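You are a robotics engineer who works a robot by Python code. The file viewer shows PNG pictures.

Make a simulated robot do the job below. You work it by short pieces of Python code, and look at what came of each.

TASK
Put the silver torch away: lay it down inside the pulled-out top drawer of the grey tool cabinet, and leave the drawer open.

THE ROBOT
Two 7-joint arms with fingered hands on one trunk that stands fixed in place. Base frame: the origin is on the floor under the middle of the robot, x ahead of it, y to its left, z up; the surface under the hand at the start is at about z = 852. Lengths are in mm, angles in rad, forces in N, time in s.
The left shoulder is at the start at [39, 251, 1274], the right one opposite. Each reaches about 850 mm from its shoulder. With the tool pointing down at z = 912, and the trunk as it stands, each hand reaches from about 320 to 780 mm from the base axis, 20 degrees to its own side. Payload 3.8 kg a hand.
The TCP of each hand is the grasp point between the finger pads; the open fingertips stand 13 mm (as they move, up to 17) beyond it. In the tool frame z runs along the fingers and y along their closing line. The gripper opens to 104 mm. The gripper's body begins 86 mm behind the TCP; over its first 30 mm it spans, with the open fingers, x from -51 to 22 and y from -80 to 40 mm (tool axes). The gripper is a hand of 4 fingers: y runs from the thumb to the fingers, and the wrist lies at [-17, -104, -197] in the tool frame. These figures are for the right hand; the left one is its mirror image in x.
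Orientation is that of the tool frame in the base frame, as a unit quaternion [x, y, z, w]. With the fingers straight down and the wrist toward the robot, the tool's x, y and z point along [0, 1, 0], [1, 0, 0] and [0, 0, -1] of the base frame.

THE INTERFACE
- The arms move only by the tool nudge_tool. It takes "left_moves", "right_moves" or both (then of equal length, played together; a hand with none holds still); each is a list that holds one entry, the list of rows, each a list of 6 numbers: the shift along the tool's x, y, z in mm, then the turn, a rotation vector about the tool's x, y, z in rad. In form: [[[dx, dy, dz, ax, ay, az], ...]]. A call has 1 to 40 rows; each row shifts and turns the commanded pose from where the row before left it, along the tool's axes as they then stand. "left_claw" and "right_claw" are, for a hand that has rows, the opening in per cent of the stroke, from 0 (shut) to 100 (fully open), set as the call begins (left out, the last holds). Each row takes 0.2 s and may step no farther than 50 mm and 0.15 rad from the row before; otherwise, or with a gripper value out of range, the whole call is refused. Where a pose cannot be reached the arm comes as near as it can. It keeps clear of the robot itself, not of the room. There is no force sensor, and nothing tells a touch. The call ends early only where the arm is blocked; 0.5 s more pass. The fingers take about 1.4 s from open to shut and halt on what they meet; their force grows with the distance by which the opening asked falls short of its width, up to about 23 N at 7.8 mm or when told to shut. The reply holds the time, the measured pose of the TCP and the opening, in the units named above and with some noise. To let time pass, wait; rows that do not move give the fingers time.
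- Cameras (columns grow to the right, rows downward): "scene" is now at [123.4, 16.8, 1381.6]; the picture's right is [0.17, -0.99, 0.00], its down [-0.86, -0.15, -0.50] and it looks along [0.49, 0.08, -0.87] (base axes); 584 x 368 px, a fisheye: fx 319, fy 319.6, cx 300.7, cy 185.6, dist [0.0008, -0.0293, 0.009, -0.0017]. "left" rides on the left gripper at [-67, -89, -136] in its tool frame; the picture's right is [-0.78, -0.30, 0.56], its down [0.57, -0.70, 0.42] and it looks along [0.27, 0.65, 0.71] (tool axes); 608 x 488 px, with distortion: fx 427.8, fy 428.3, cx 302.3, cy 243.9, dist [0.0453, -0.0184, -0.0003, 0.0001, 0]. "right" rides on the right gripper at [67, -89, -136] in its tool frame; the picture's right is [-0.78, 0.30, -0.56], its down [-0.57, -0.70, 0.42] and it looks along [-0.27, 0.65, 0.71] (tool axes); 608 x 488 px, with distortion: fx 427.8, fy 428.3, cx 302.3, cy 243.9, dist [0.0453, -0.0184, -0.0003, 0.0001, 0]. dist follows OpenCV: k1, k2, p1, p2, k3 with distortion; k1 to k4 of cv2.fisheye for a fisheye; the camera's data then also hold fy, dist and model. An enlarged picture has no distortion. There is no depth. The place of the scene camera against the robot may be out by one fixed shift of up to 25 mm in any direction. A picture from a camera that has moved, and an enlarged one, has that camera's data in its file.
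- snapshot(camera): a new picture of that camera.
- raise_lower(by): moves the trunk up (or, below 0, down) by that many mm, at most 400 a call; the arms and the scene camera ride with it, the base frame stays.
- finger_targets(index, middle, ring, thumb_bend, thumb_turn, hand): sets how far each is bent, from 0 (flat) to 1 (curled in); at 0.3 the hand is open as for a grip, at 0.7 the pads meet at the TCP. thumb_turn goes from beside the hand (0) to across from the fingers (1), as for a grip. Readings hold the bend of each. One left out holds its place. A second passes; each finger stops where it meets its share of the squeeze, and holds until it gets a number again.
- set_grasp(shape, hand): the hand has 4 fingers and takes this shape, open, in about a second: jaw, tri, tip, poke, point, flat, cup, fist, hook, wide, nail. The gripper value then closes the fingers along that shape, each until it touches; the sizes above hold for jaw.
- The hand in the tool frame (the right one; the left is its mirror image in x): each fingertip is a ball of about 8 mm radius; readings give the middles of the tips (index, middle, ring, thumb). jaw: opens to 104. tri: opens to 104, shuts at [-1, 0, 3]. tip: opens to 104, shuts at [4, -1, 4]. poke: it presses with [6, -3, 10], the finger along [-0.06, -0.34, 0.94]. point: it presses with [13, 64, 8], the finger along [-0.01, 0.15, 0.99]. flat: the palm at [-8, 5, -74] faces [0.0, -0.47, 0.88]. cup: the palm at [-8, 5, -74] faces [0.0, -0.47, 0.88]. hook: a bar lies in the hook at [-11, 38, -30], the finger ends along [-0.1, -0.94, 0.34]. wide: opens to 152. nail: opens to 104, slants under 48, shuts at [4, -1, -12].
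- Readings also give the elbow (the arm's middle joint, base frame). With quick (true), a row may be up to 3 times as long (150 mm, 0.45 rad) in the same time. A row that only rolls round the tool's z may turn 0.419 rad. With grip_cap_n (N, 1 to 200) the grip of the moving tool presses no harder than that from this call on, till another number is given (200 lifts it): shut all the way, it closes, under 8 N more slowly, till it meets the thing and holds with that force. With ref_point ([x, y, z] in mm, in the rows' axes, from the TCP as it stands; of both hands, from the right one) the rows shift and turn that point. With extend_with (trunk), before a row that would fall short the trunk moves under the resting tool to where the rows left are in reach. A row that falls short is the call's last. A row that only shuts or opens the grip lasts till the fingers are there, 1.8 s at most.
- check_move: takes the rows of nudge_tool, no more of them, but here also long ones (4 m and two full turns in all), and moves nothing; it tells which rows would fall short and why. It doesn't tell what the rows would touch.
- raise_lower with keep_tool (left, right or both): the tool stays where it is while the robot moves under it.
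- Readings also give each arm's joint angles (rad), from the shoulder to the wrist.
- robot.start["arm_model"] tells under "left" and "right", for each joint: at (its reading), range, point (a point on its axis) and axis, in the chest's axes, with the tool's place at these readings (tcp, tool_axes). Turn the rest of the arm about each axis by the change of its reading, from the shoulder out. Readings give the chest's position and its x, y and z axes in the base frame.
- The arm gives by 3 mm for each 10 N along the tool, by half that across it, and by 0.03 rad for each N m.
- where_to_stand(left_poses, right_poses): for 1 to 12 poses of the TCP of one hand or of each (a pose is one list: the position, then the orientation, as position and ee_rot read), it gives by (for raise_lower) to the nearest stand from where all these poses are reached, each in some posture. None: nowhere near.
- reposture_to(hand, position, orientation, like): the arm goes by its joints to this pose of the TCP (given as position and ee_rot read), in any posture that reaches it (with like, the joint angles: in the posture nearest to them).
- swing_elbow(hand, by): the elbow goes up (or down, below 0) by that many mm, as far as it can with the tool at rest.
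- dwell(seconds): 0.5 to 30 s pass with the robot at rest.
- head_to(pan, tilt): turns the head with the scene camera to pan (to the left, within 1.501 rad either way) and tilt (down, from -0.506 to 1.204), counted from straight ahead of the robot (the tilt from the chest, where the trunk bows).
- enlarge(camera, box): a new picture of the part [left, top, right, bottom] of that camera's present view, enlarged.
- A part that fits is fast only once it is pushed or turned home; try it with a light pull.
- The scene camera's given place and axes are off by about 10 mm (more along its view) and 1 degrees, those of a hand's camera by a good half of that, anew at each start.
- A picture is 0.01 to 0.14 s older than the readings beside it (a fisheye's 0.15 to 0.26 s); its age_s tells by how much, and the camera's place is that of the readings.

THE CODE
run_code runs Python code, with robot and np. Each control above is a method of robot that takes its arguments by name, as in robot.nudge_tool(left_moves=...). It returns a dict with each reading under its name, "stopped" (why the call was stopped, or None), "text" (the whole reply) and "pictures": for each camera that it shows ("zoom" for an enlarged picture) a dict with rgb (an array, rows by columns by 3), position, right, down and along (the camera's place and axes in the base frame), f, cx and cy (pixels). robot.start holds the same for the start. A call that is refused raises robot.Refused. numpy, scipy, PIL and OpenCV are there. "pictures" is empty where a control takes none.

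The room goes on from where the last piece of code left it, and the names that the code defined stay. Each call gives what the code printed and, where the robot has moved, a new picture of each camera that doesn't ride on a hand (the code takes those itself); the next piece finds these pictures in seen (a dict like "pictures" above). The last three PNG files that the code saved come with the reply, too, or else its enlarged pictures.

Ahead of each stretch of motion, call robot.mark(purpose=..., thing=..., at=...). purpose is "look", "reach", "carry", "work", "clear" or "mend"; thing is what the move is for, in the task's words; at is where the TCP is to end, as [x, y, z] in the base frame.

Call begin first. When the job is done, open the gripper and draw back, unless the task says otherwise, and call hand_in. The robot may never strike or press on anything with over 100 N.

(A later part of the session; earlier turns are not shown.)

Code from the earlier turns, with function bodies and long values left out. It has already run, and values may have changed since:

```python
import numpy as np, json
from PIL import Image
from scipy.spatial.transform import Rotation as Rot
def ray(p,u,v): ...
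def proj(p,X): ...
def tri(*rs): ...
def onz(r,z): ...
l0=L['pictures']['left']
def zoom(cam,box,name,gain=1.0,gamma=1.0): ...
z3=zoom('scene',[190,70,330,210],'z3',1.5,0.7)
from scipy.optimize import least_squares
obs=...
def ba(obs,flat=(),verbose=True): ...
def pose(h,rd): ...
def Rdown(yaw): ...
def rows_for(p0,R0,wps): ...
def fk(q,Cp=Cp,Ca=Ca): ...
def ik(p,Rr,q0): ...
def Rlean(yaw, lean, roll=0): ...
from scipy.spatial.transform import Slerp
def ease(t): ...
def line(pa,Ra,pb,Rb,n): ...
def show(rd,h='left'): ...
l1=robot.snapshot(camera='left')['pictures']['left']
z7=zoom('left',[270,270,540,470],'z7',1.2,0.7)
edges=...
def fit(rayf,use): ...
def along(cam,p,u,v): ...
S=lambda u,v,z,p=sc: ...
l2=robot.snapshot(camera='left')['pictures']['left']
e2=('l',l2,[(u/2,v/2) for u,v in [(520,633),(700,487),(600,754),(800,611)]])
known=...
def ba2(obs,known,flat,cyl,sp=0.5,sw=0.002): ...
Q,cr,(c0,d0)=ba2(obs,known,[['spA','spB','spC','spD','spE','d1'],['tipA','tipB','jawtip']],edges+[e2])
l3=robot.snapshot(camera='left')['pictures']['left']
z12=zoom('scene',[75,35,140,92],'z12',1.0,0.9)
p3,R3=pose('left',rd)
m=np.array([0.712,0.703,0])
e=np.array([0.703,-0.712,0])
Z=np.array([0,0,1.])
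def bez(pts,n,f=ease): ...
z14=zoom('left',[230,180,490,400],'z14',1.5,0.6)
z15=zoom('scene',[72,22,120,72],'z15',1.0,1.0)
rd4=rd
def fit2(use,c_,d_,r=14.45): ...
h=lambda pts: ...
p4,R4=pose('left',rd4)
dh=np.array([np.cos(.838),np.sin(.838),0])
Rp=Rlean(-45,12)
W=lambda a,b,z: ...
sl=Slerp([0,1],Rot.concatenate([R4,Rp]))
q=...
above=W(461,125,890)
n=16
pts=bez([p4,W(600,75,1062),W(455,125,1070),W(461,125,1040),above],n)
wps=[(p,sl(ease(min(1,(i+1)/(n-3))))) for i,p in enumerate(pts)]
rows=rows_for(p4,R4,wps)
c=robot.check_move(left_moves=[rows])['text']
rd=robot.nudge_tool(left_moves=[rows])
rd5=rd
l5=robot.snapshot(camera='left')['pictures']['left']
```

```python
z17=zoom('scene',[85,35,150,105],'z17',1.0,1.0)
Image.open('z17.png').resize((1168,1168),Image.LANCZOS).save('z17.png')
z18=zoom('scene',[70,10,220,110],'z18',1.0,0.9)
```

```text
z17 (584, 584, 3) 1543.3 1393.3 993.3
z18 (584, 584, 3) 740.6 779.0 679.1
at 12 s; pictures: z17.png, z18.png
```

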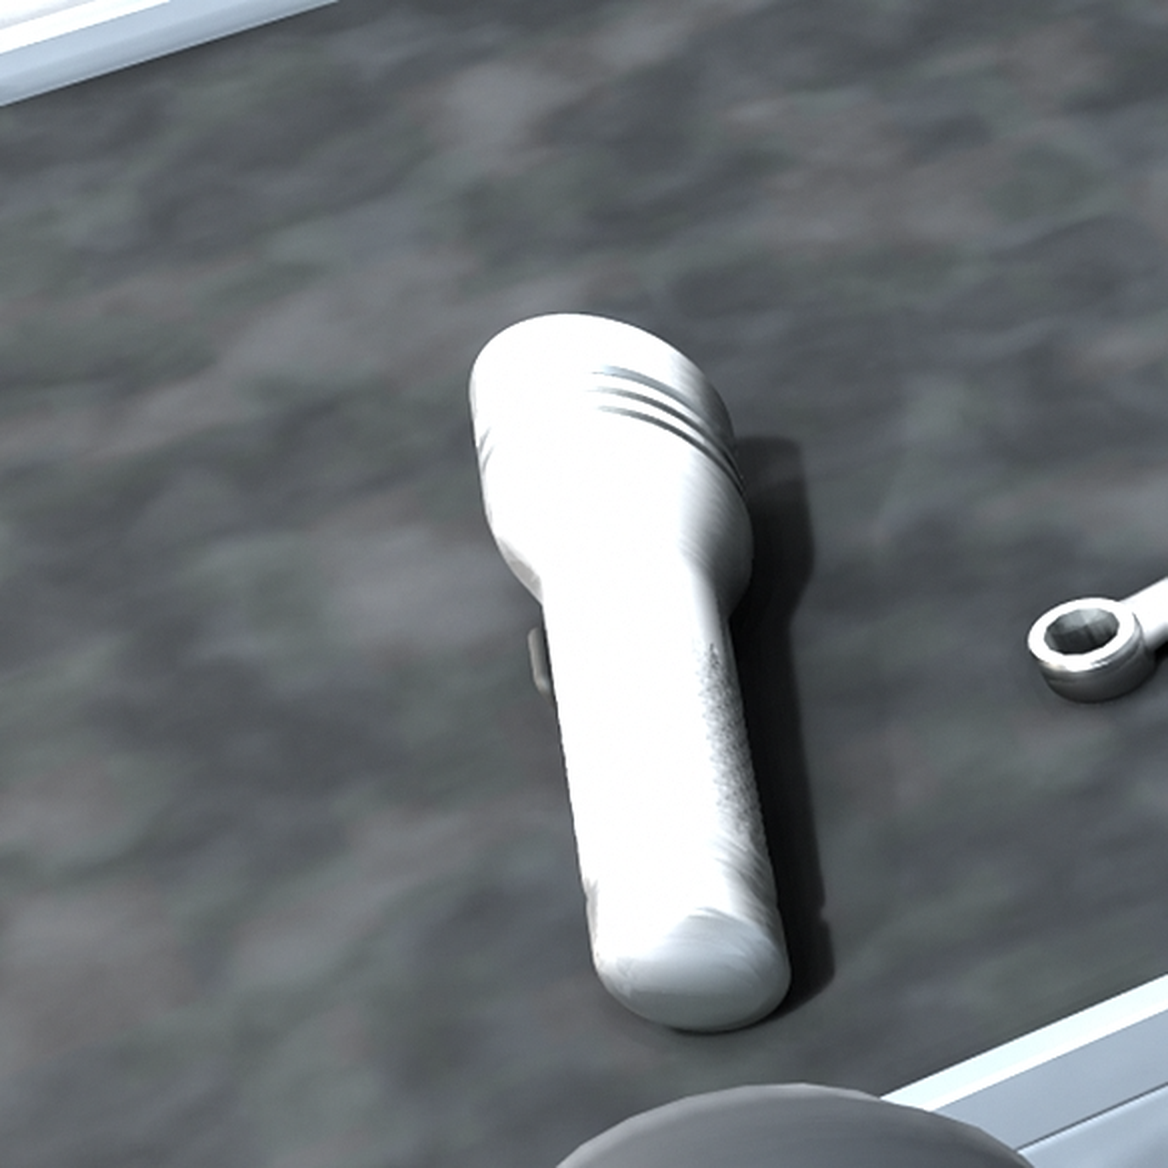

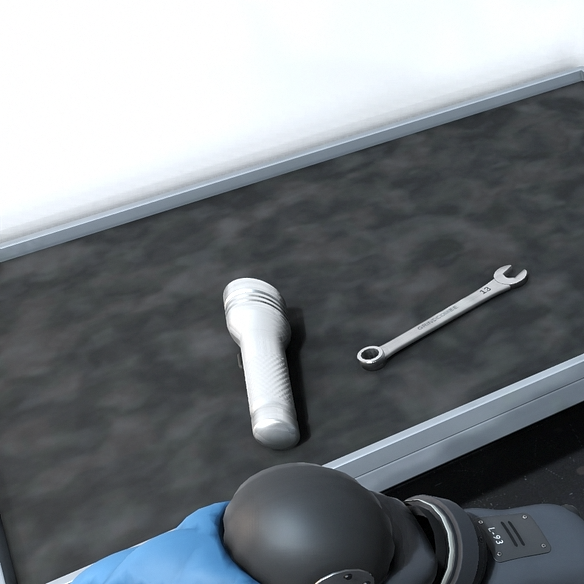

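```python
print({k:v for k,v in z17.items() if k!='rgb'})
print('ring now',onz(cr('s',z18,371,354),969))
def fit3(use,c_,head,r=14.45,slope=0.056):
    # barrel axis with fixed height and slope
    def ax(x):
        d=np.array([np.cos(x[1]),np.sin(x[1]),slope]); d/=np.linalg.norm(d); n=np.array([np.sin(head),-np.cos(head),0]); return c_+n*x[0],d
    def f(x):
        c,d=ax(x); out=[]
        for cam,p,pts in use:
            for u,v in pts:
                o,ee=cr(cam,p,u,v); nn=np.cross(d,ee); nn/=np.linalg.norm(nn); out.append(abs((o-c)@nn)-r)
        return out
    s=least_squares(f,[0,head]); print(s.fun.round(1)); return ax(s.x)
cg=onz(cr('s',z17,660/2,770/2),979.5); print(cg)
ed17=('s',z17,h([(545,612),(560,735),(581,875),(730,630),(752,760),(773,885)]))
c5,d5=fit3([ed17],cg,np.radians(33))
print(c5,np.degrees(np.arctan2(d5[1],d5[0])))
def along(cam,p,u,v,c,d):
    o,ee=cr(cam,p,u,v); t=np.linalg.lstsq(np.stack([d,-ee],1),o-c,rcond=None)[0]; return t[0].round(1)
for n_,(u,v) in dict(tail=(697,985),neckL=(541,595),neckR=(729,612),sw_a=(533,632),sw_b=(540,693),coneL=(489,525),coneR=(752,560),headL=(470,390)).items(): print(n_,along('s',z17,u/2,v/2,c5,d5))
o,ee=cr('s',z17,470/2,390/2); nn=np.cross(d5,ee); print('head r',abs((o-c5)@nn)/np.linalg.norm(nn))
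```

```text
{'position': array([ 123.4,   16.2, 1380.9]), 'right': array([ 1.713e-01, -9.852e-01,  5.000e-04]), 'down': array([-0.8558, -0.1491, -0.4954]), 'along': array([ 0.4882,  0.0844, -0.8686]), 'f': 1543.3, 'cx': 1393.3, 'cy': 993.3, 'age_s': 0.239}
ring now [598.1 450.4 969. ]
[535.4 501.4 979.5]
[0.3 0.6 0.3 0.4 0.4 0.3]
[535.455954  501.3138384 979.5      ] 32.33152677825882
tail -57.8
neckL 47.4
neckR 47.3
sw_a 36.1
sw_b 18.6
coneL 66.3
coneR 63.6
headL 108.0
head r 22.09129065153982
at 12 s; pictures: none, as the robot has not moved
```

```python
p5,R5=pose('left',rd5)
Rg2=Rlean(-57.7,-4)
g3=c5+d5*8; g3[2]=979
pre2=g3+Z*70
n=13
pts=bez([p5,p5+Z*150,W(500,100,1075),pre2+Z*15-m*40,pre2],n)
sl=Slerp([0,1],Rot.concatenate([R5,Rg2]))
wps=[(p,sl(ease((i+1)/n))) for i,p in enumerate(pts)]
for p,_ in wps: print((p@m).round(),(p@e).round(),p[2].round())
rows=rows_for(p5,R5,wps); print(np.linalg.norm(np.array(rows)[:,:3],axis=1).round())
c=robot.check_move(left_moves=[rows+rows_for(pre2,Rg2,[(g3,Rg2)])])['text']; print(c)
```

```text
464.0 125.0 894.0
465.0 125.0 914.0
467.0 123.0 943.0
475.0 119.0 979.0
495.0 109.0 1015.0
529.0 94.0 1040.0
571.0 76.0 1054.0
613.0 60.0 1059.0
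653.0 45.0 1060.0
689.0 34.0 1058.0
717.0 26.0 1055.0
735.0 22.0 1051.0
741.0 21.0 1049.0
[ 7. 19. 29. 37. 42. 46. 47. 46. 43. 37. 29. 19.  7.]
every row is in reach
left fingertips at the last pose, as now bent (base frame): [[537.0, 497.0, 977.0], [552.0, 507.0, 977.0], [569.0, 517.0, 979.0], [541.0, 507.0, 980.0]]
at 12 s; pictures: scene
```

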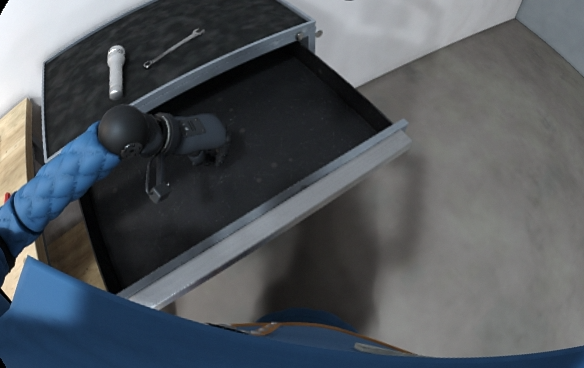

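```python
robot.mark(purpose='mend',thing='silver torch',at=g3.round().tolist())
rd=robot.nudge_tool(left_moves=[rows],left_claw=58); rd6=rd
show(rd); print(pre2)
l6=robot.snapshot(camera='left')['pictures']['left']
Image.fromarray((255*(l6['rgb']/255.)**0.8).astype(np.uint8)).resize((1216,976),Image.LANCZOS).save('l6.png')
z19=zoom('left',[270,240,540,470],'z19',1.1,0.7)
Image.open('z19.png').resize((1216,972),Image.LANCZOS).save('z19.png')
z20=zoom('scene',[70,20,160,110],'z20',1.0,1.0)
```

```text
stopped None t 14.9
  position [541.4, 504.8, 1050.8]
  ee_rot [0.96, 0.277, -0.033, 0.007]
  width 58.6
  bend [0.47, 0.47, 0.47, 0.49, 1.0]
  fingertips [[-9.8, 36.9, 3.8], [10.7, 37.5, 3.7], [32.9, 38.5, -0.2], [-0.1, -39.1, 3.5]]
  joint angles [1.11, 0.892, -0.461, 0.845, 1.496, -1.686, -1.19]
  elbow [237.2, 493.9, 1194.5]
  chest [23.3, 2.6, 1274.2]
[ 542.20512103  505.58568435 1049.        ]
z19 (486, 608, 3) 915.1 87.3 8.3
z20 (584, 584, 3) 1067.1 1099.2 823.9
at 15 s; pictures: scene, l6.png, z19.png, z20.png
```

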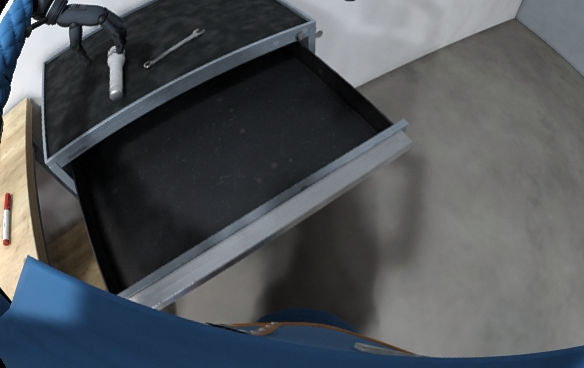

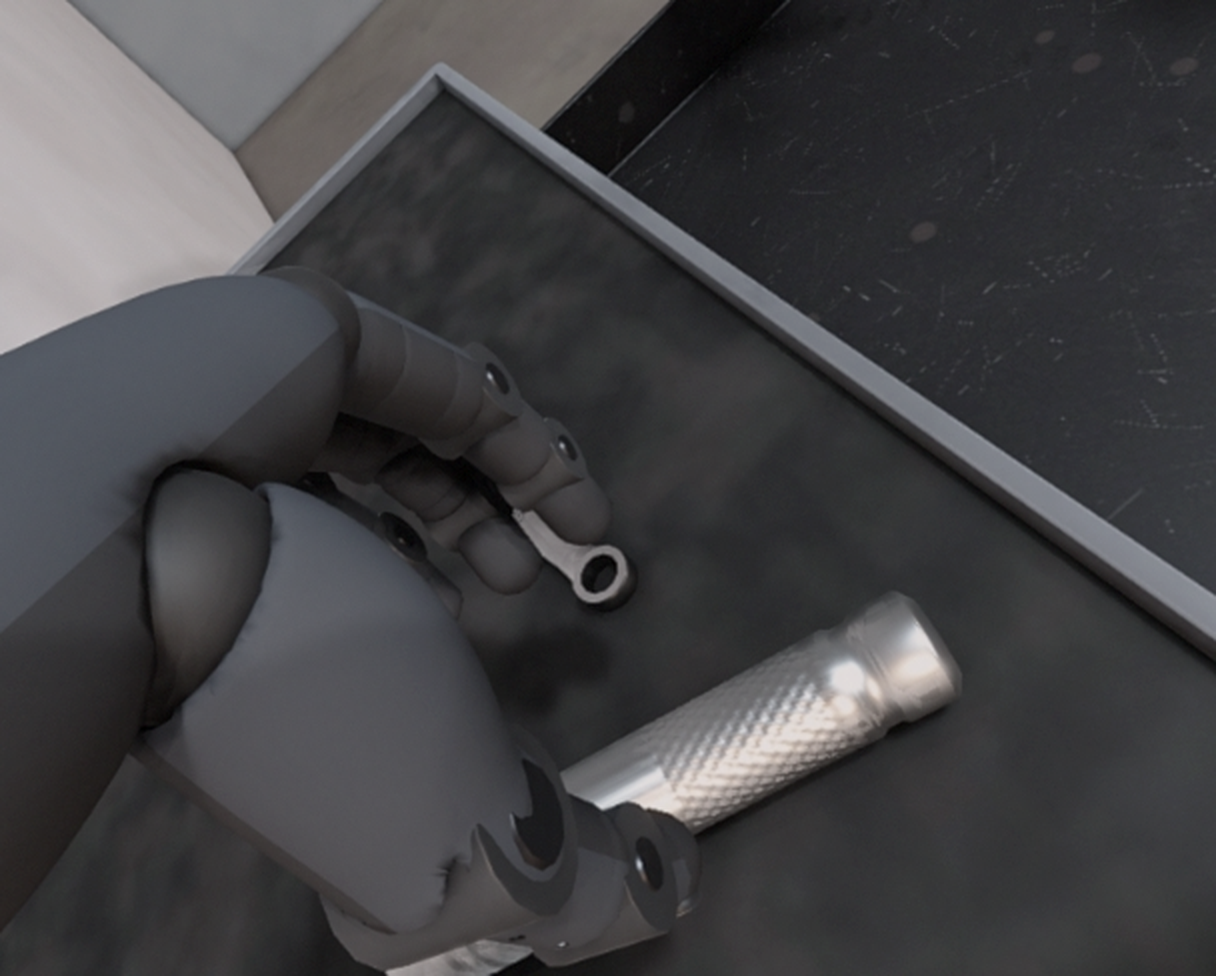

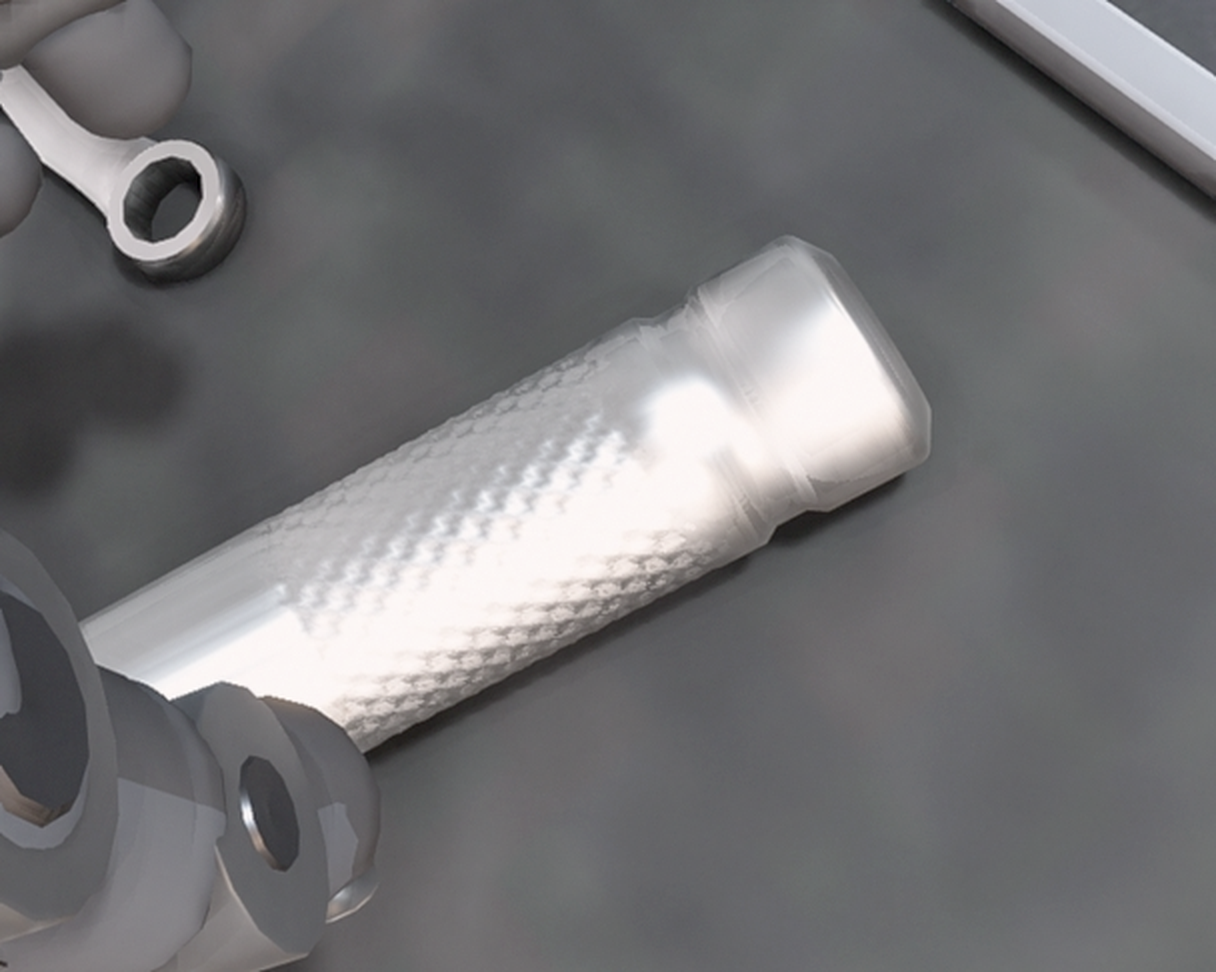

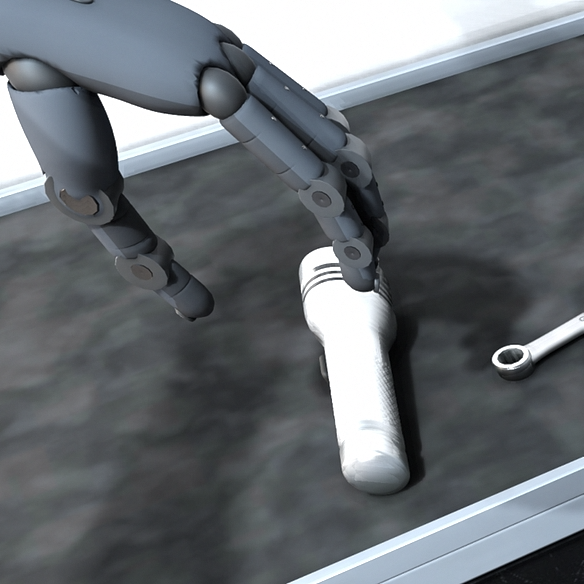

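```python
obs['ring'].append(('l',z19,163/2-.25,200/2-.25))
obs['spD']+= [('l',l5,695/2-.25,283/2-.25),('l',l6,1086/2-.25,63/2-.25)]
obs['spE']+= [('l',l5,674/2-.25,201/2-.25),('l',l6,1045/2-.25,37/2-.25)]
obs['spC']+= [('l',l6,923/2-.25,232/2-.25)]
obs['spW']+= [('l',l5,294/2-.25,229/2-.25),('l',l6,626/2-.25,112/2-.25)]
obs['spF']=[('s',z3,306,465),('l',l5,791/2-.25,344/2-.25),('l',l6,1184/2-.25,66/2-.25)]
obs['FR'].append(('l',l6,440/2-.25,64/2-.25))
P=dict(Q); P['spF']=tri(*[ray(p,u,v) for c,p,u,v in obs['spF']])[0]
p6,R6=pose('left',rd6); tips6=p6+R6.apply(np.array(rd6['left_fingertips']))
known2=known+[('s',z20,362,277,tips6[0],1.5),('s',z20,196,301,tips6[3],1.5)]
ed19=('l',z19,h([(90,618),(280,515),(450,419),(620,325),(375,745),(560,650),(750,548)]))
def ba3(obs,known,flat,cyls,views,sp=0.5,sw=0.002):
    names=list(obs); cams=['l','r','s']; nv=len(views); nb=18+6*nv; ncy=len(cyls)
    key=lambda p:int(np.argmin([np.linalg.norm(p['position']-q['position']) for q in views]))
    X0=np.array([P[n] for n in names]); cache={}
    def cray(x,c,p,u,v):
        i=cams.index(c); t=x[6*i:6*i+3].copy(); w=x[6*i+3:6*i+6].copy()
        k=(id(p),u,v)
        if k not in cache:
            o,d=ray(p,u,v); B=np.stack([p['right'],p['down'],p['along']],1); cache[k]=(o,B,B.T@d,key(p),p)
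        o,B,dc,j,_=cache[k]
        if c=='l': t+=x[18+6*j:21+6*j]; w+=x[21+6*j:24+6*j]
        d=dc+np.cross(w,dc)
        return o+B@t, B@d/np.linalg.norm(B@d)
    def axis(y,c_,hd):
        c=c_+np.array([np.sin(hd),-np.cos(hd),0])*y[0]+Z*y[1]; d=np.array([np.cos(hd+y[2]),np.sin(hd+y[2]),y[3]]); return c,d/np.linalg.norm(d)
    def res(x):
        r=[]
        for i,c in enumerate(cams):
            st,sw_=(14,0.013) if c=='s' else (3.5,0.008)
            r+=list(x[6*i:6*i+3]/st)+list(x[6*i+3:6*i+6]/sw_)
        for j in range(nv): r+=list(x[18+6*j:21+6*j]/sp)+list(x[21+6*j:24+6*j]/sw)
        Qq=x[nb+4*ncy+1:].reshape(-1,3)
        for n,X in zip(names,Qq):
            for c,p,u,v in obs[n]:
                o,d=cray(x,c,p,u,v); ee=(X-o)/np.linalg.norm(X-o); r+=list(np.cross(ee,d)*p['f']/1.0)
        for c,p,u,v,X,s in known:
            o,d=cray(x,c,p,u,v); r+=list(np.cross(X-o,d)/s)
        for g_ in flat:
            zs=np.array([Qq[names.index(n),2] for n in g_]); r+=list((zs-zs.mean())/0.7)
        for k,(cyl,cc,hd) in enumerate(cyls):
            y=x[nb+4*k:nb+4*k+4]; c_,d_=axis(y,cc,hd); r.append((y[3]-0.05)/0.02)
            for cam,p,pts in cyl:
                for u,v in pts:
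                    o,ee=cray(x,cam,p,u,v); n=np.cross(d_,ee); n/=np.linalg.norm(n); r.append((abs((o-c_)@n)-x[nb+4*ncy])/0.6)
        return np.array(r)
    s=least_squares(res,np.r_[np.zeros(nb),np.tile([0,0,0,0.05],ncy),14.3,X0.ravel()],loss='soft_l1',x_scale='jac',max_nfev=15)
    Qq=dict(zip(names,s.x[nb+4*ncy+1:].reshape(-1,3))); sd=np.sqrt(np.diag(np.linalg.inv(s.jac.T@s.jac)))
    print('cost',s.cost,'r',s.x[nb+4*ncy])
    for i,c in enumerate(cams): print(c,s.x[6*i:6*i+3].round(1),np.degrees(s.x[6*i+3:6*i+6]).round(2))
    for n in ('ring','n13','txt','spB','spD','FR','dfr'): print(n,Qq[n].round(1))
    A=[axis(s.x[nb+4*k:nb+4*k+4],cc,hd) for k,(cyl,cc,hd) in enumerate(cyls)]
    for k,(c,d) in enumerate(A): print('axis',c.round(1),np.degrees(np.arctan2(d[1],d[0])).round(1),d[2].round(3),sd[nb+4*k:nb+4*k+4].round(2))
    return Qq,(lambda c,p,u,v:cray(s.x,c,p,u,v)),A
Q,cr,A=ba3(obs,known2,[['spA','spB','spC','spD','spE','spF','d1'],['tipA','tipB','jawtip']],
   [(edges+[e2],np.array([575,550,979.5]),np.radians(48)),([ed17,ed19],c5,np.radians(32.3))],[l0,l1,l2,l5,l6])
c6,d6=A[1]
for n_,(u,v) in dict(tail=(697,985),neckL=(541,595),sw_a=(533,632),sw_b=(540,693)).items(): print(n_,along('s',z17,u/2,v/2,c6,d6))
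print('tail L',along('l',z19,877/2,335/2,c6,d6),'knurl end',along('l',z19,305/2,640/2,c6,d6))
print('first pose: tail',along('l',z7,520,135,*A[0]),'knurl end',along('l',z7,237,300,*A[0]),'switch centre',(Q['switch']-A[0][0])@A[0][1])
```

```text
cost 17.317993817164513 r 14.680899909785275
l [ 0.8 -2.3 -0.7] [-0.14  0.33 -0.53]
r [-0.8  2.1 -8.2] [-0.11 -0.55 -0.75]
s [-4.1 -1.9  7.8] [-0.48 -0.18 -0.08]
ring [597.9 450.2 969.6]
n13 [700.  389.9 966.8]
txt [655.5 416.6 967.5]
spB [579.2 260.4 853.4]
spD [451.2 131.1 853.5]
FR [790.8 104.9 971.2]
dfr [ 551.8 -104.2  928.3]
axis [575.1 549.9 979. ] 48.4 0.06 [0.69 1.4  0.01 0.02]
axis [535.4 501.4 978.8] 32.5 0.05 [0.66 1.11 0.01 0.01]
tail -57.3
neckL 49.0
sw_a 37.5
sw_b 19.8
tail L -53.9 knurl end 25.2
first pose: tail -51.4 knurl end 27.2 switch centre 36.838830821203175
at 15 s; pictures: none, as the robot has not moved
```

```python
Rg2=Rlean(-57.5,-4)
n6=np.cross(d6,Z); n6/=np.linalg.norm(n6)
g3=c6+d6*14+n6*1.5; g3[2]=978.0
rows=rows_for(p6,R6,line(p6,R6,g3,Rg2,6))
c=robot.check_move(left_moves=[rows])['text']; print(c); assert 'every row is in reach' in c
robot.mark(purpose='mend',thing='silver torch',at=g3.round().tolist())
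rd=robot.nudge_tool(left_moves=[rows],left_claw=50); rd7=rd
show(rd); print(g3)
p7,R7=pose('left',rd7); tips7=p7+R7.apply(np.array(rd7['left_fingertips']))
u6=np.cross(n6,d6); print(((tips7-c6)@np.stack([d6,n6,u6],1)).round(1))
l7=robot.snapshot(camera='left')['pictures']['left']
Image.fromarray((255*(l7['rgb']/255.)**0.7).astype(np.uint8)).resize((1216,976),Image.LANCZOS).save('l7.png')
z21=zoom('scene',[85,35,150,105],'z21',1.0,1.0)
Image.open('z21.png').resize((1168,1168),Image.LANCZOS).save('z21.png')
```

```text
every row is in reach
left fingertips at the last pose, as now bent (base frame): [[559.0, 470.0, 974.0], [577.0, 480.0, 973.0], [596.0, 492.0, 975.0], [527.0, 539.0, 975.0]]
stopped None t 16.5
  position [547.7, 506.0, 976.6]
  ee_rot [0.959, 0.282, -0.034, 0.007]
  width 51.9
  bend [0.5, 0.5, 0.5, 0.5, 1.0]
  fingertips [[-9.7, 33.8, 3.2], [11.7, 34.6, 4.2], [32.7, 33.7, 0.1], [0.7, -34.6, 2.6]]
  joint angles [1.04, 0.826, -0.461, 0.702, 1.468, -1.574, -1.326]
  elbow [243.6, 477.6, 1171.8]
  chest [23.3, 2.6, 1274.2]
[547.99369106 507.65968593 978.        ]
[[  2.8  36.6  -5.1]
 [ 23.9  37.3  -8.6]
 [ 45.3  36.3  -7.1]
 [ 13.  -31.9  -5.3]]
z21 (584, 584, 3) 1543.3 1393.3 993.3
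at 17 s; pictures: scene, l7.png, z21.png
```

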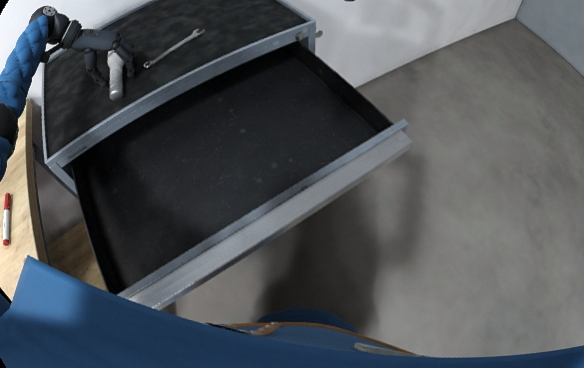

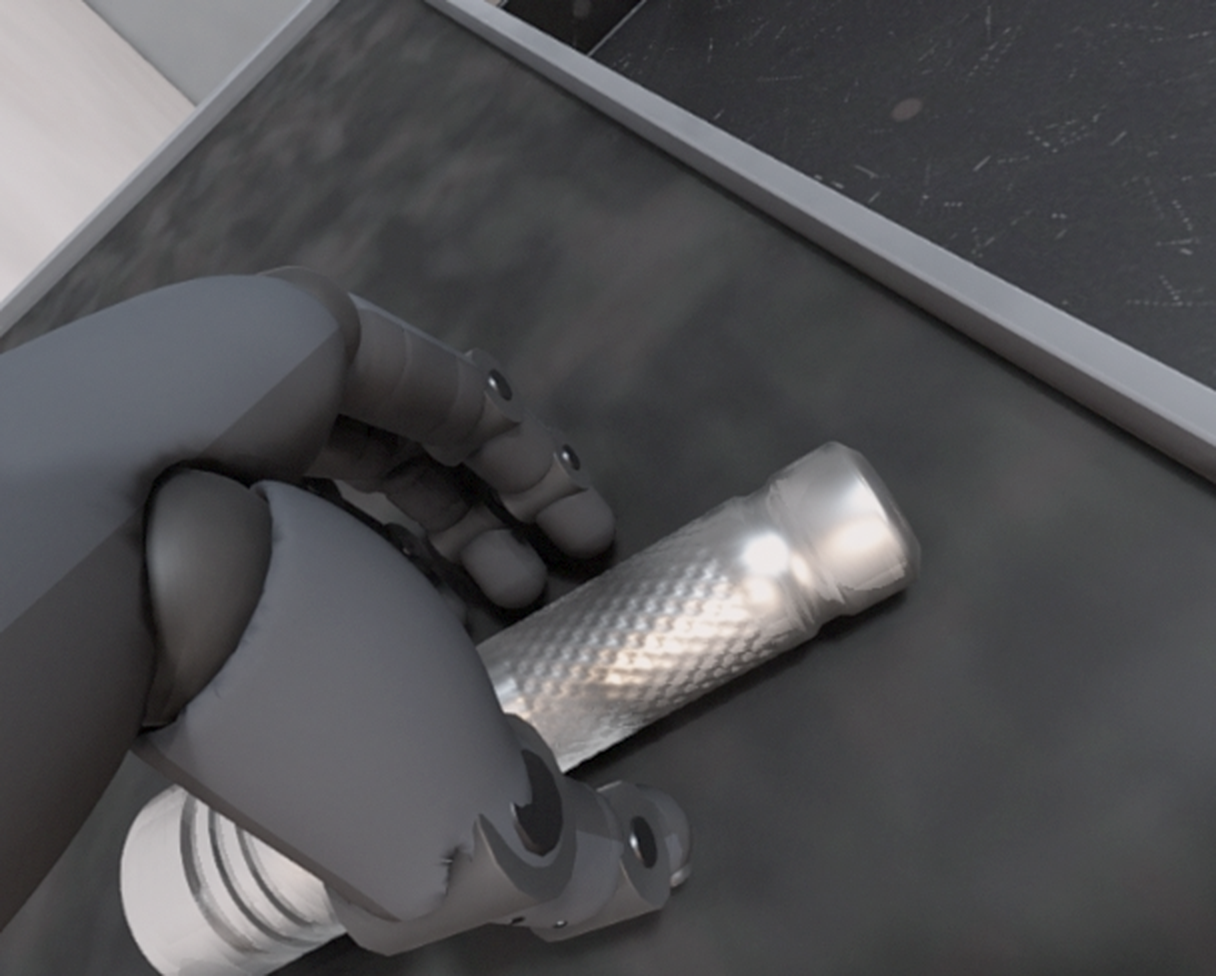

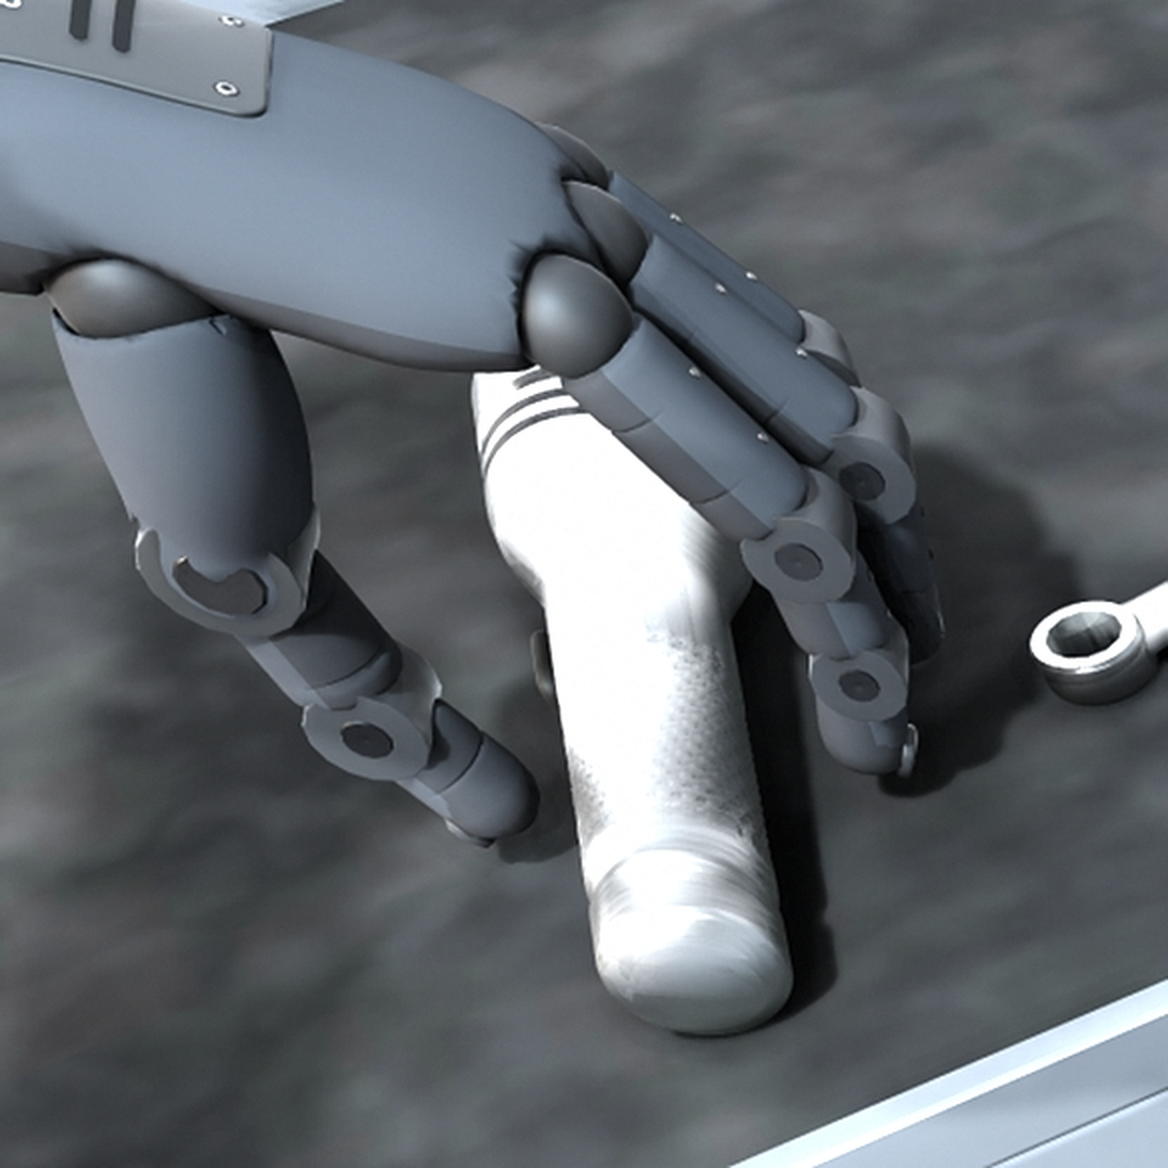

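```python
robot.mark(purpose='mend',thing='silver torch',at=p7.round().tolist())
rd=robot.nudge_tool(left_moves=[[[0,0,0,0,0,0]]*6],left_claw=0); rd8=rd
show(rd)
l8=robot.snapshot(camera='left')['pictures']['left']
Image.fromarray((255*(l8['rgb']/255.)**0.7).astype(np.uint8)).resize((1216,976),Image.LANCZOS).save('l8.png')
z22=zoom('scene',[85,35,150,105],'z22',1.0,1.0)
Image.open('z22.png').resize((1168,1168),Image.LANCZOS).save('z22.png')
```

```text
stopped None t 19.7
  position [548.1, 505.4, 977.1]
  ee_rot [0.959, 0.282, -0.035, 0.007]
  width 18.8
  bend [0.64, 0.65, 0.65, 0.6, 1.0]
  fingertips [[-8.4, 15.8, 4.3], [11.4, 15.3, 2.7], [31.5, 14.8, 0.3], [-0.5, -22.3, 2.3]]
  joint angles [1.038, 0.826, -0.461, 0.707, 1.468, -1.574, -1.321]
  elbow [243.6, 477.6, 1171.8]
  chest [23.5, 2.8, 1274.2]
z22 (584, 584, 3) 1543.3 1393.3 993.3
at 20 s; pictures: scene, l8.png, z22.png
```

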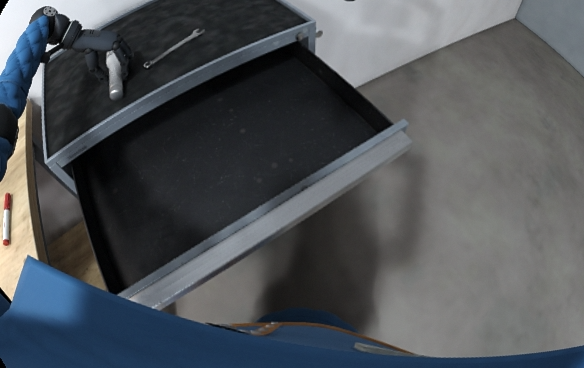

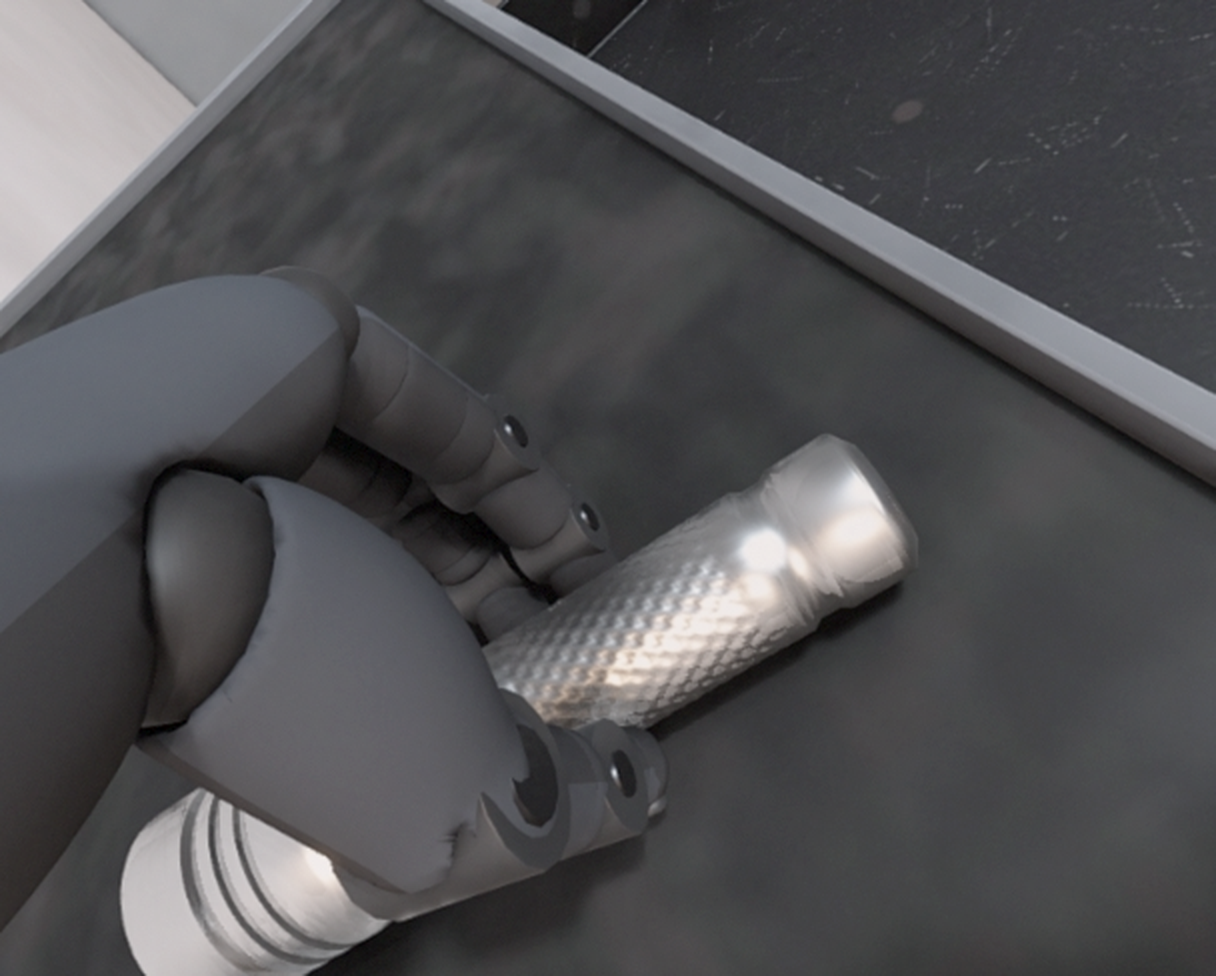

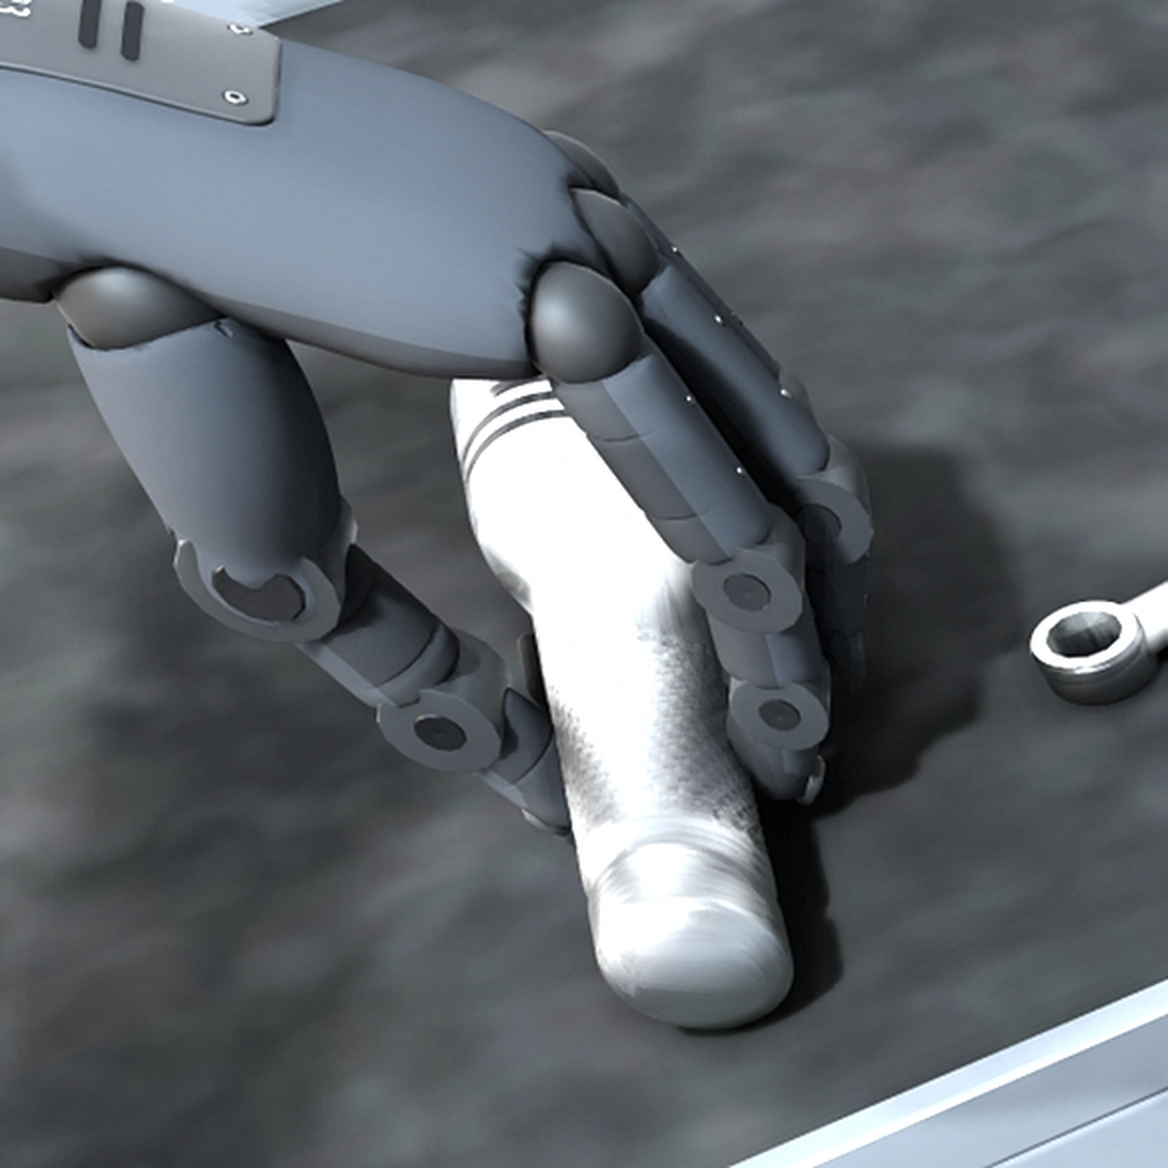

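```python
p8,R8=pose('left',rd8)
rows=rows_for(p8,R8,line(p8,R8,p8+Z*28,R8,5))
robot.mark(purpose='carry',thing='silver torch',at=W(461,125,870).round().tolist())
rd=robot.nudge_tool(left_moves=[rows]); rd9=rd
show(rd)
l9=robot.snapshot(camera='left')['pictures']['left']
rd=robot.dwell(seconds=1.5); rd10=rd
show(rd)
l10=robot.snapshot(camera='left')['pictures']['left']
g_=lambda p:(255*(p['rgb']/255.)**0.7).astype(np.uint8)
Image.fromarray(np.vstack([np.hstack([g_(l8),g_(l9)]),np.hstack([g_(l10),np.dstack([g_(l8)[...,1],g_(l9)[...,1],g_(l10)[...,1]])])])).save('cmp.png')
z23=zoom('scene',[80,25,145,95],'z23',1.0,1.0)
Image.open('z23.png').resize((1168,1168),Image.LANCZOS).save('z23.png')
```

```text
stopped None t 21.4
  position [548.4, 506.3, 1007.9]
  ee_rot [0.959, 0.282, -0.035, 0.008]
  width 18.3
  bend [0.64, 0.64, 0.65, 0.6, 1.0]
  fingertips [[-8.4, 15.8, 4.3], [11.6, 14.7, 3.1], [31.5, 14.8, 0.3], [-0.5, -22.3, 2.3]]
  joint angles [1.075, 0.843, -0.456, 0.742, 1.463, -1.621, -1.276]
  elbow [242.8, 482.3, 1182.9]
  chest [23.5, 2.8, 1274.2]
stopped None t 22.9
  position [548.6, 507.4, 1005.5]
  ee_rot [0.959, 0.282, -0.035, 0.008]
  width 18.3
  bend [0.64, 0.64, 0.65, 0.6, 1.0]
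  fingertips [[-8.4, 15.8, 4.3], [11.6, 14.7, 3.1], [31.5, 14.8, 0.3], [-0.5, -22.3, 2.3]]
  joint angles [1.073, 0.843, -0.456, 0.742, 1.463, -1.62, -1.278]
  elbow [244.1, 483.3, 1178.8]
  chest [23.5, 2.8, 1274.2]
z23 (584, 584, 3) 1452.4 1381.3 1025.0
at 23 s; pictures: scene, cmp.png, z23.png
```

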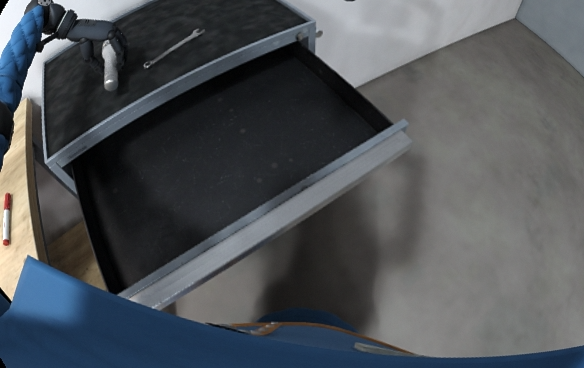

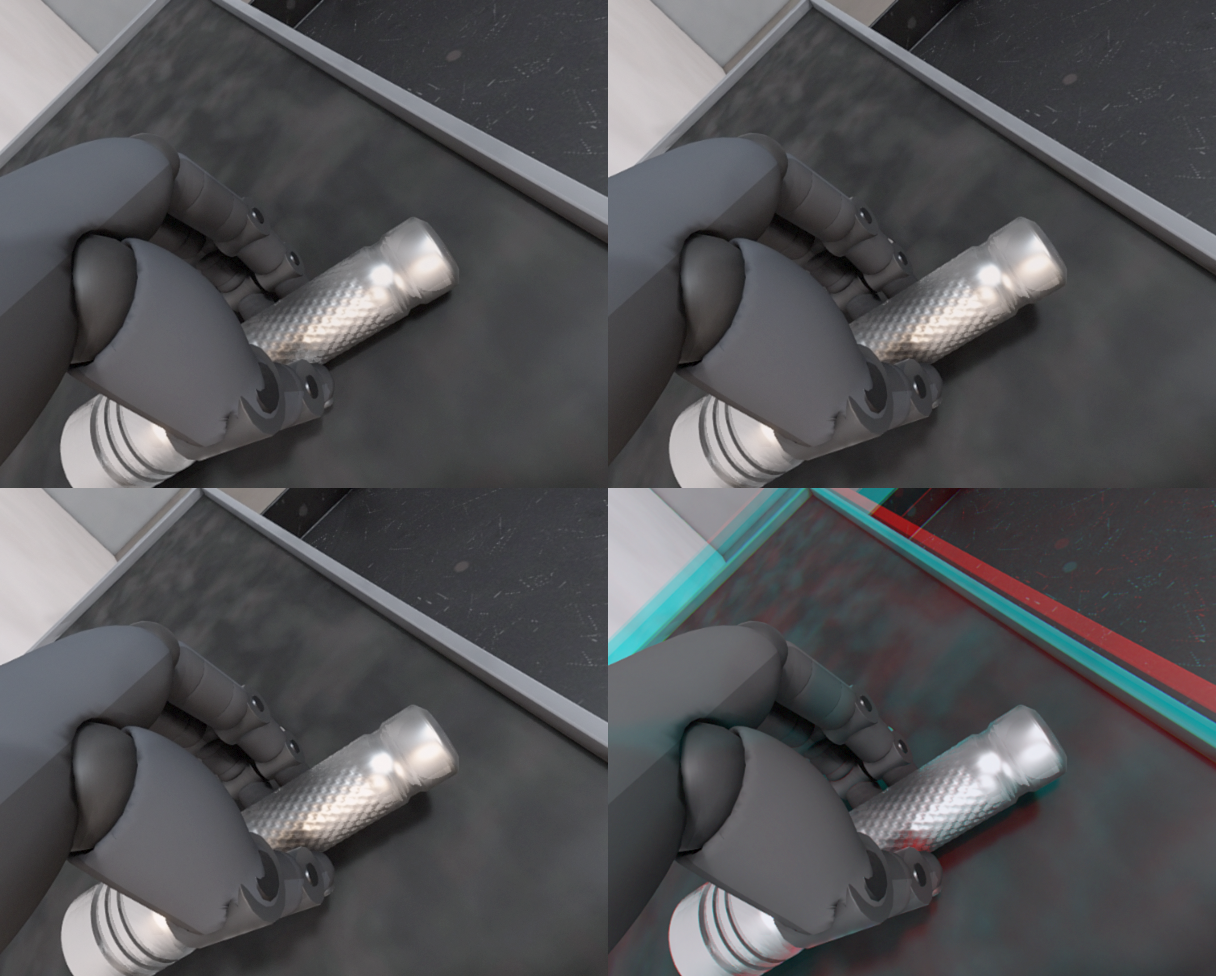

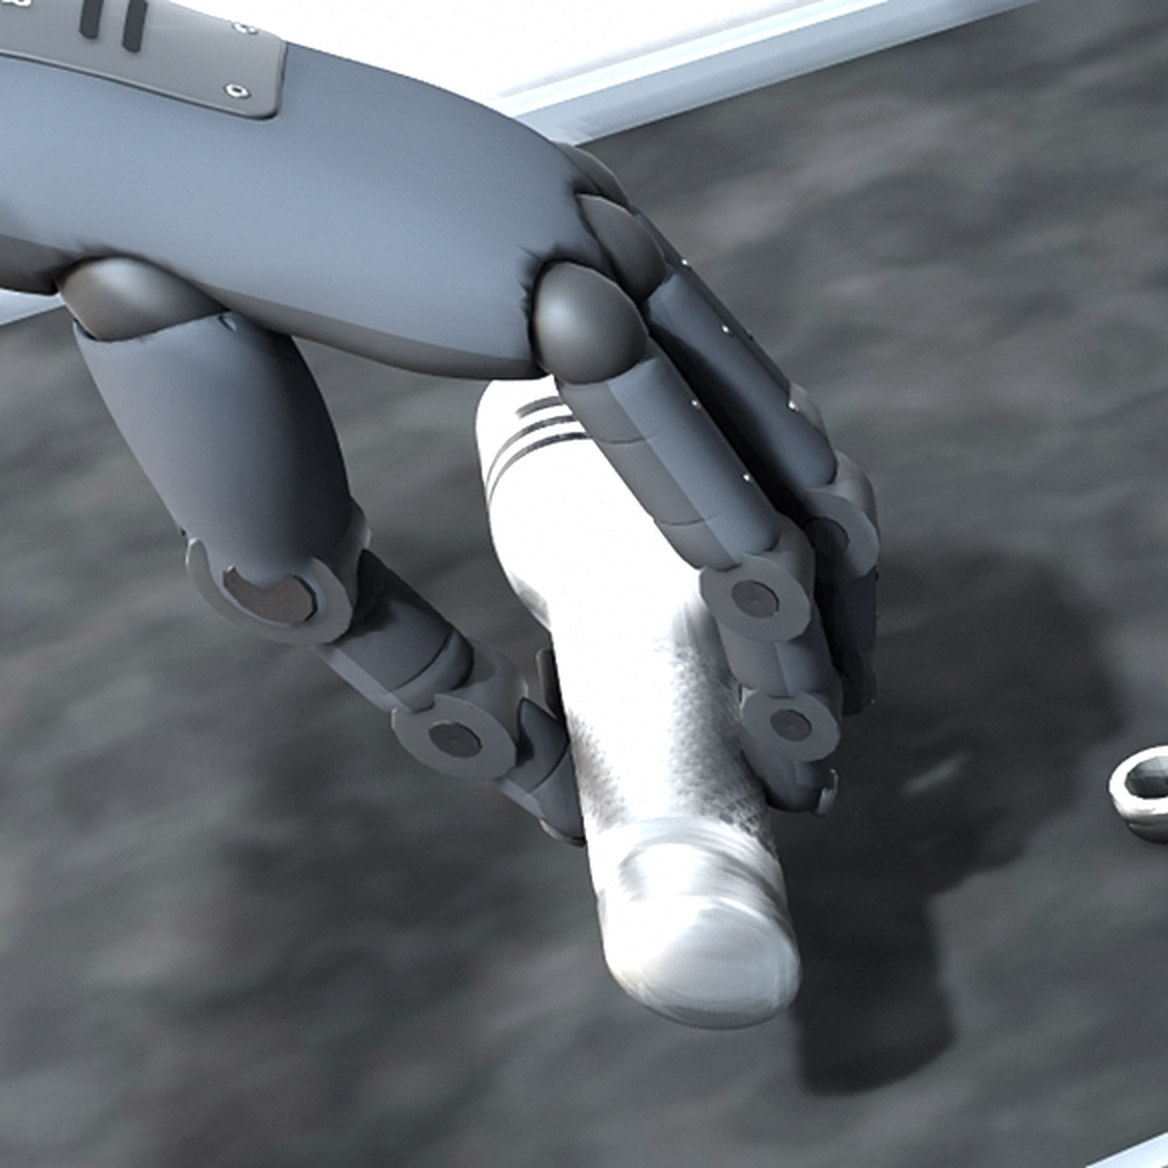

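```python
p10,R10=pose('left',rd10)
Rp=Rlean(-48,-4)
tgt=W(461,125,875)
n=20
pts=bez([p10,W(690,35,1030),W(450,110,1040),W(461,125,1020),W(461,125,980),tgt],n)
sl=Slerp([0,1],Rot.concatenate([R10,Rp]))
wps=[(p,sl(ease(min(1,(i+1)/(n-5))))) for i,p in enumerate(pts)]
for p,_ in wps: print('m',(p@m).round(),'z',p[2].round(),'head end m',(p@m+108).round(),'bottom',(p[2]-17).round())
rows=rows_for(p10,R10,wps); print(np.linalg.norm(np.array(rows)[:,:3],axis=1).round())
c=robot.check_move(left_moves=[rows])['text']; print(c)
ok=all((p@m+108<612) or (p[2]-17>993) for p,_ in wps[3:]); print(ok)
```

```text
m 745.0 z 1007.0 head end m 853.0 bottom 990.0
m 736.0 z 1009.0 head end m 844.0 bottom 992.0
m 723.0 z 1013.0 head end m 831.0 bottom 996.0
m 706.0 z 1016.0 head end m 814.0 bottom 999.0
m 685.0 z 1019.0 head end m 793.0 bottom 1002.0
m 661.0 z 1022.0 head end m 769.0 bottom 1005.0
m 634.0 z 1024.0 head end m 742.0 bottom 1007.0
m 606.0 z 1025.0 head end m 714.0 bottom 1008.0
m 577.0 z 1026.0 head end m 685.0 bottom 1009.0
m 547.0 z 1025.0 head end m 655.0 bottom 1008.0
m 518.0 z 1021.0 head end m 626.0 bottom 1004.0
m 491.0 z 1011.0 head end m 599.0 bottom 994.0
m 471.0 z 992.0 head end m 579.0 bottom 975.0
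m 463.0 z 966.0 head end m 571.0 bottom 949.0
m 462.0 z 941.0 head end m 570.0 bottom 924.0
m 462.0 z 919.0 head end m 570.0 bottom 902.0
m 462.0 z 901.0 head end m 570.0 bottom 884.0
m 462.0 z 887.0 head end m 570.0 bottom 870.0
m 462.0 z 878.0 head end m 570.0 bottom 861.0
m 462.0 z 875.0 head end m 570.0 bottom 858.0
[ 3.  9. 14. 18. 22. 25. 28. 30. 31. 32. 32. 31. 29. 28. 25. 22. 18. 14.
  9.  3.]
every row is in reach
left fingertips at the last pose, as now bent (base frame): [[419.0, 217.0, 872.0], [433.0, 231.0, 871.0], [448.0, 244.0, 873.0], [400.0, 251.0, 872.0]]
True
at 23 s; pictures: scene
```

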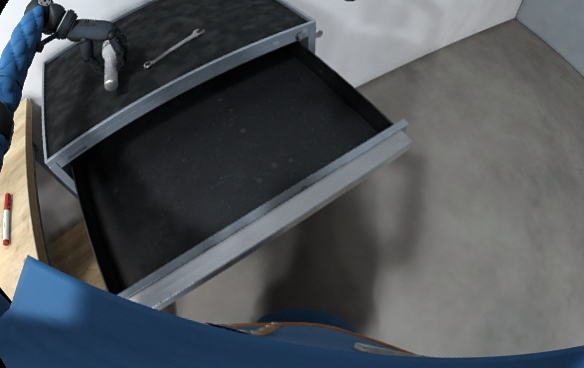

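```python
robot.mark(purpose='carry',thing='silver torch',at=W(461,125,869).round().tolist())
rd=robot.nudge_tool(left_moves=[rows]); rd11=rd
show(rd); print(tgt)
l11=robot.snapshot(camera='left')['pictures']['left']
Image.fromarray(g_(l11)).resize((1216,976),Image.LANCZOS).save('l11.png')
z24=zoom('scene',[160,100,270,210],'z24',1.1,0.8)
Image.open('z24.png').resize((1168,1168),Image.LANCZOS).save('z24.png')
```

```text
stopped None t 28.0
  position [413.6, 236.6, 875.3]
  ee_rot [0.934, 0.356, -0.031, 0.015]
  width 17.3
  bend [0.64, 0.65, 0.65, 0.6, 1.0]
  fingertips [[-7.8, 15.2, 4.2], [11.6, 14.7, 3.1], [31.5, 14.8, 0.3], [-0.5, -22.3, 2.3]]
  joint angles [0.272, 0.894, -0.525, 1.974, 1.087, -1.009, -0.236]
  elbow [110.5, 492.0, 1071.1]
  chest [22.5, 1.3, 1273.3]
[416.107 235.083 875.   ]
z24 (584, 584, 3) 1500.8 728.6 451.7
at 28 s; pictures: scene, l11.png, z24.png
```

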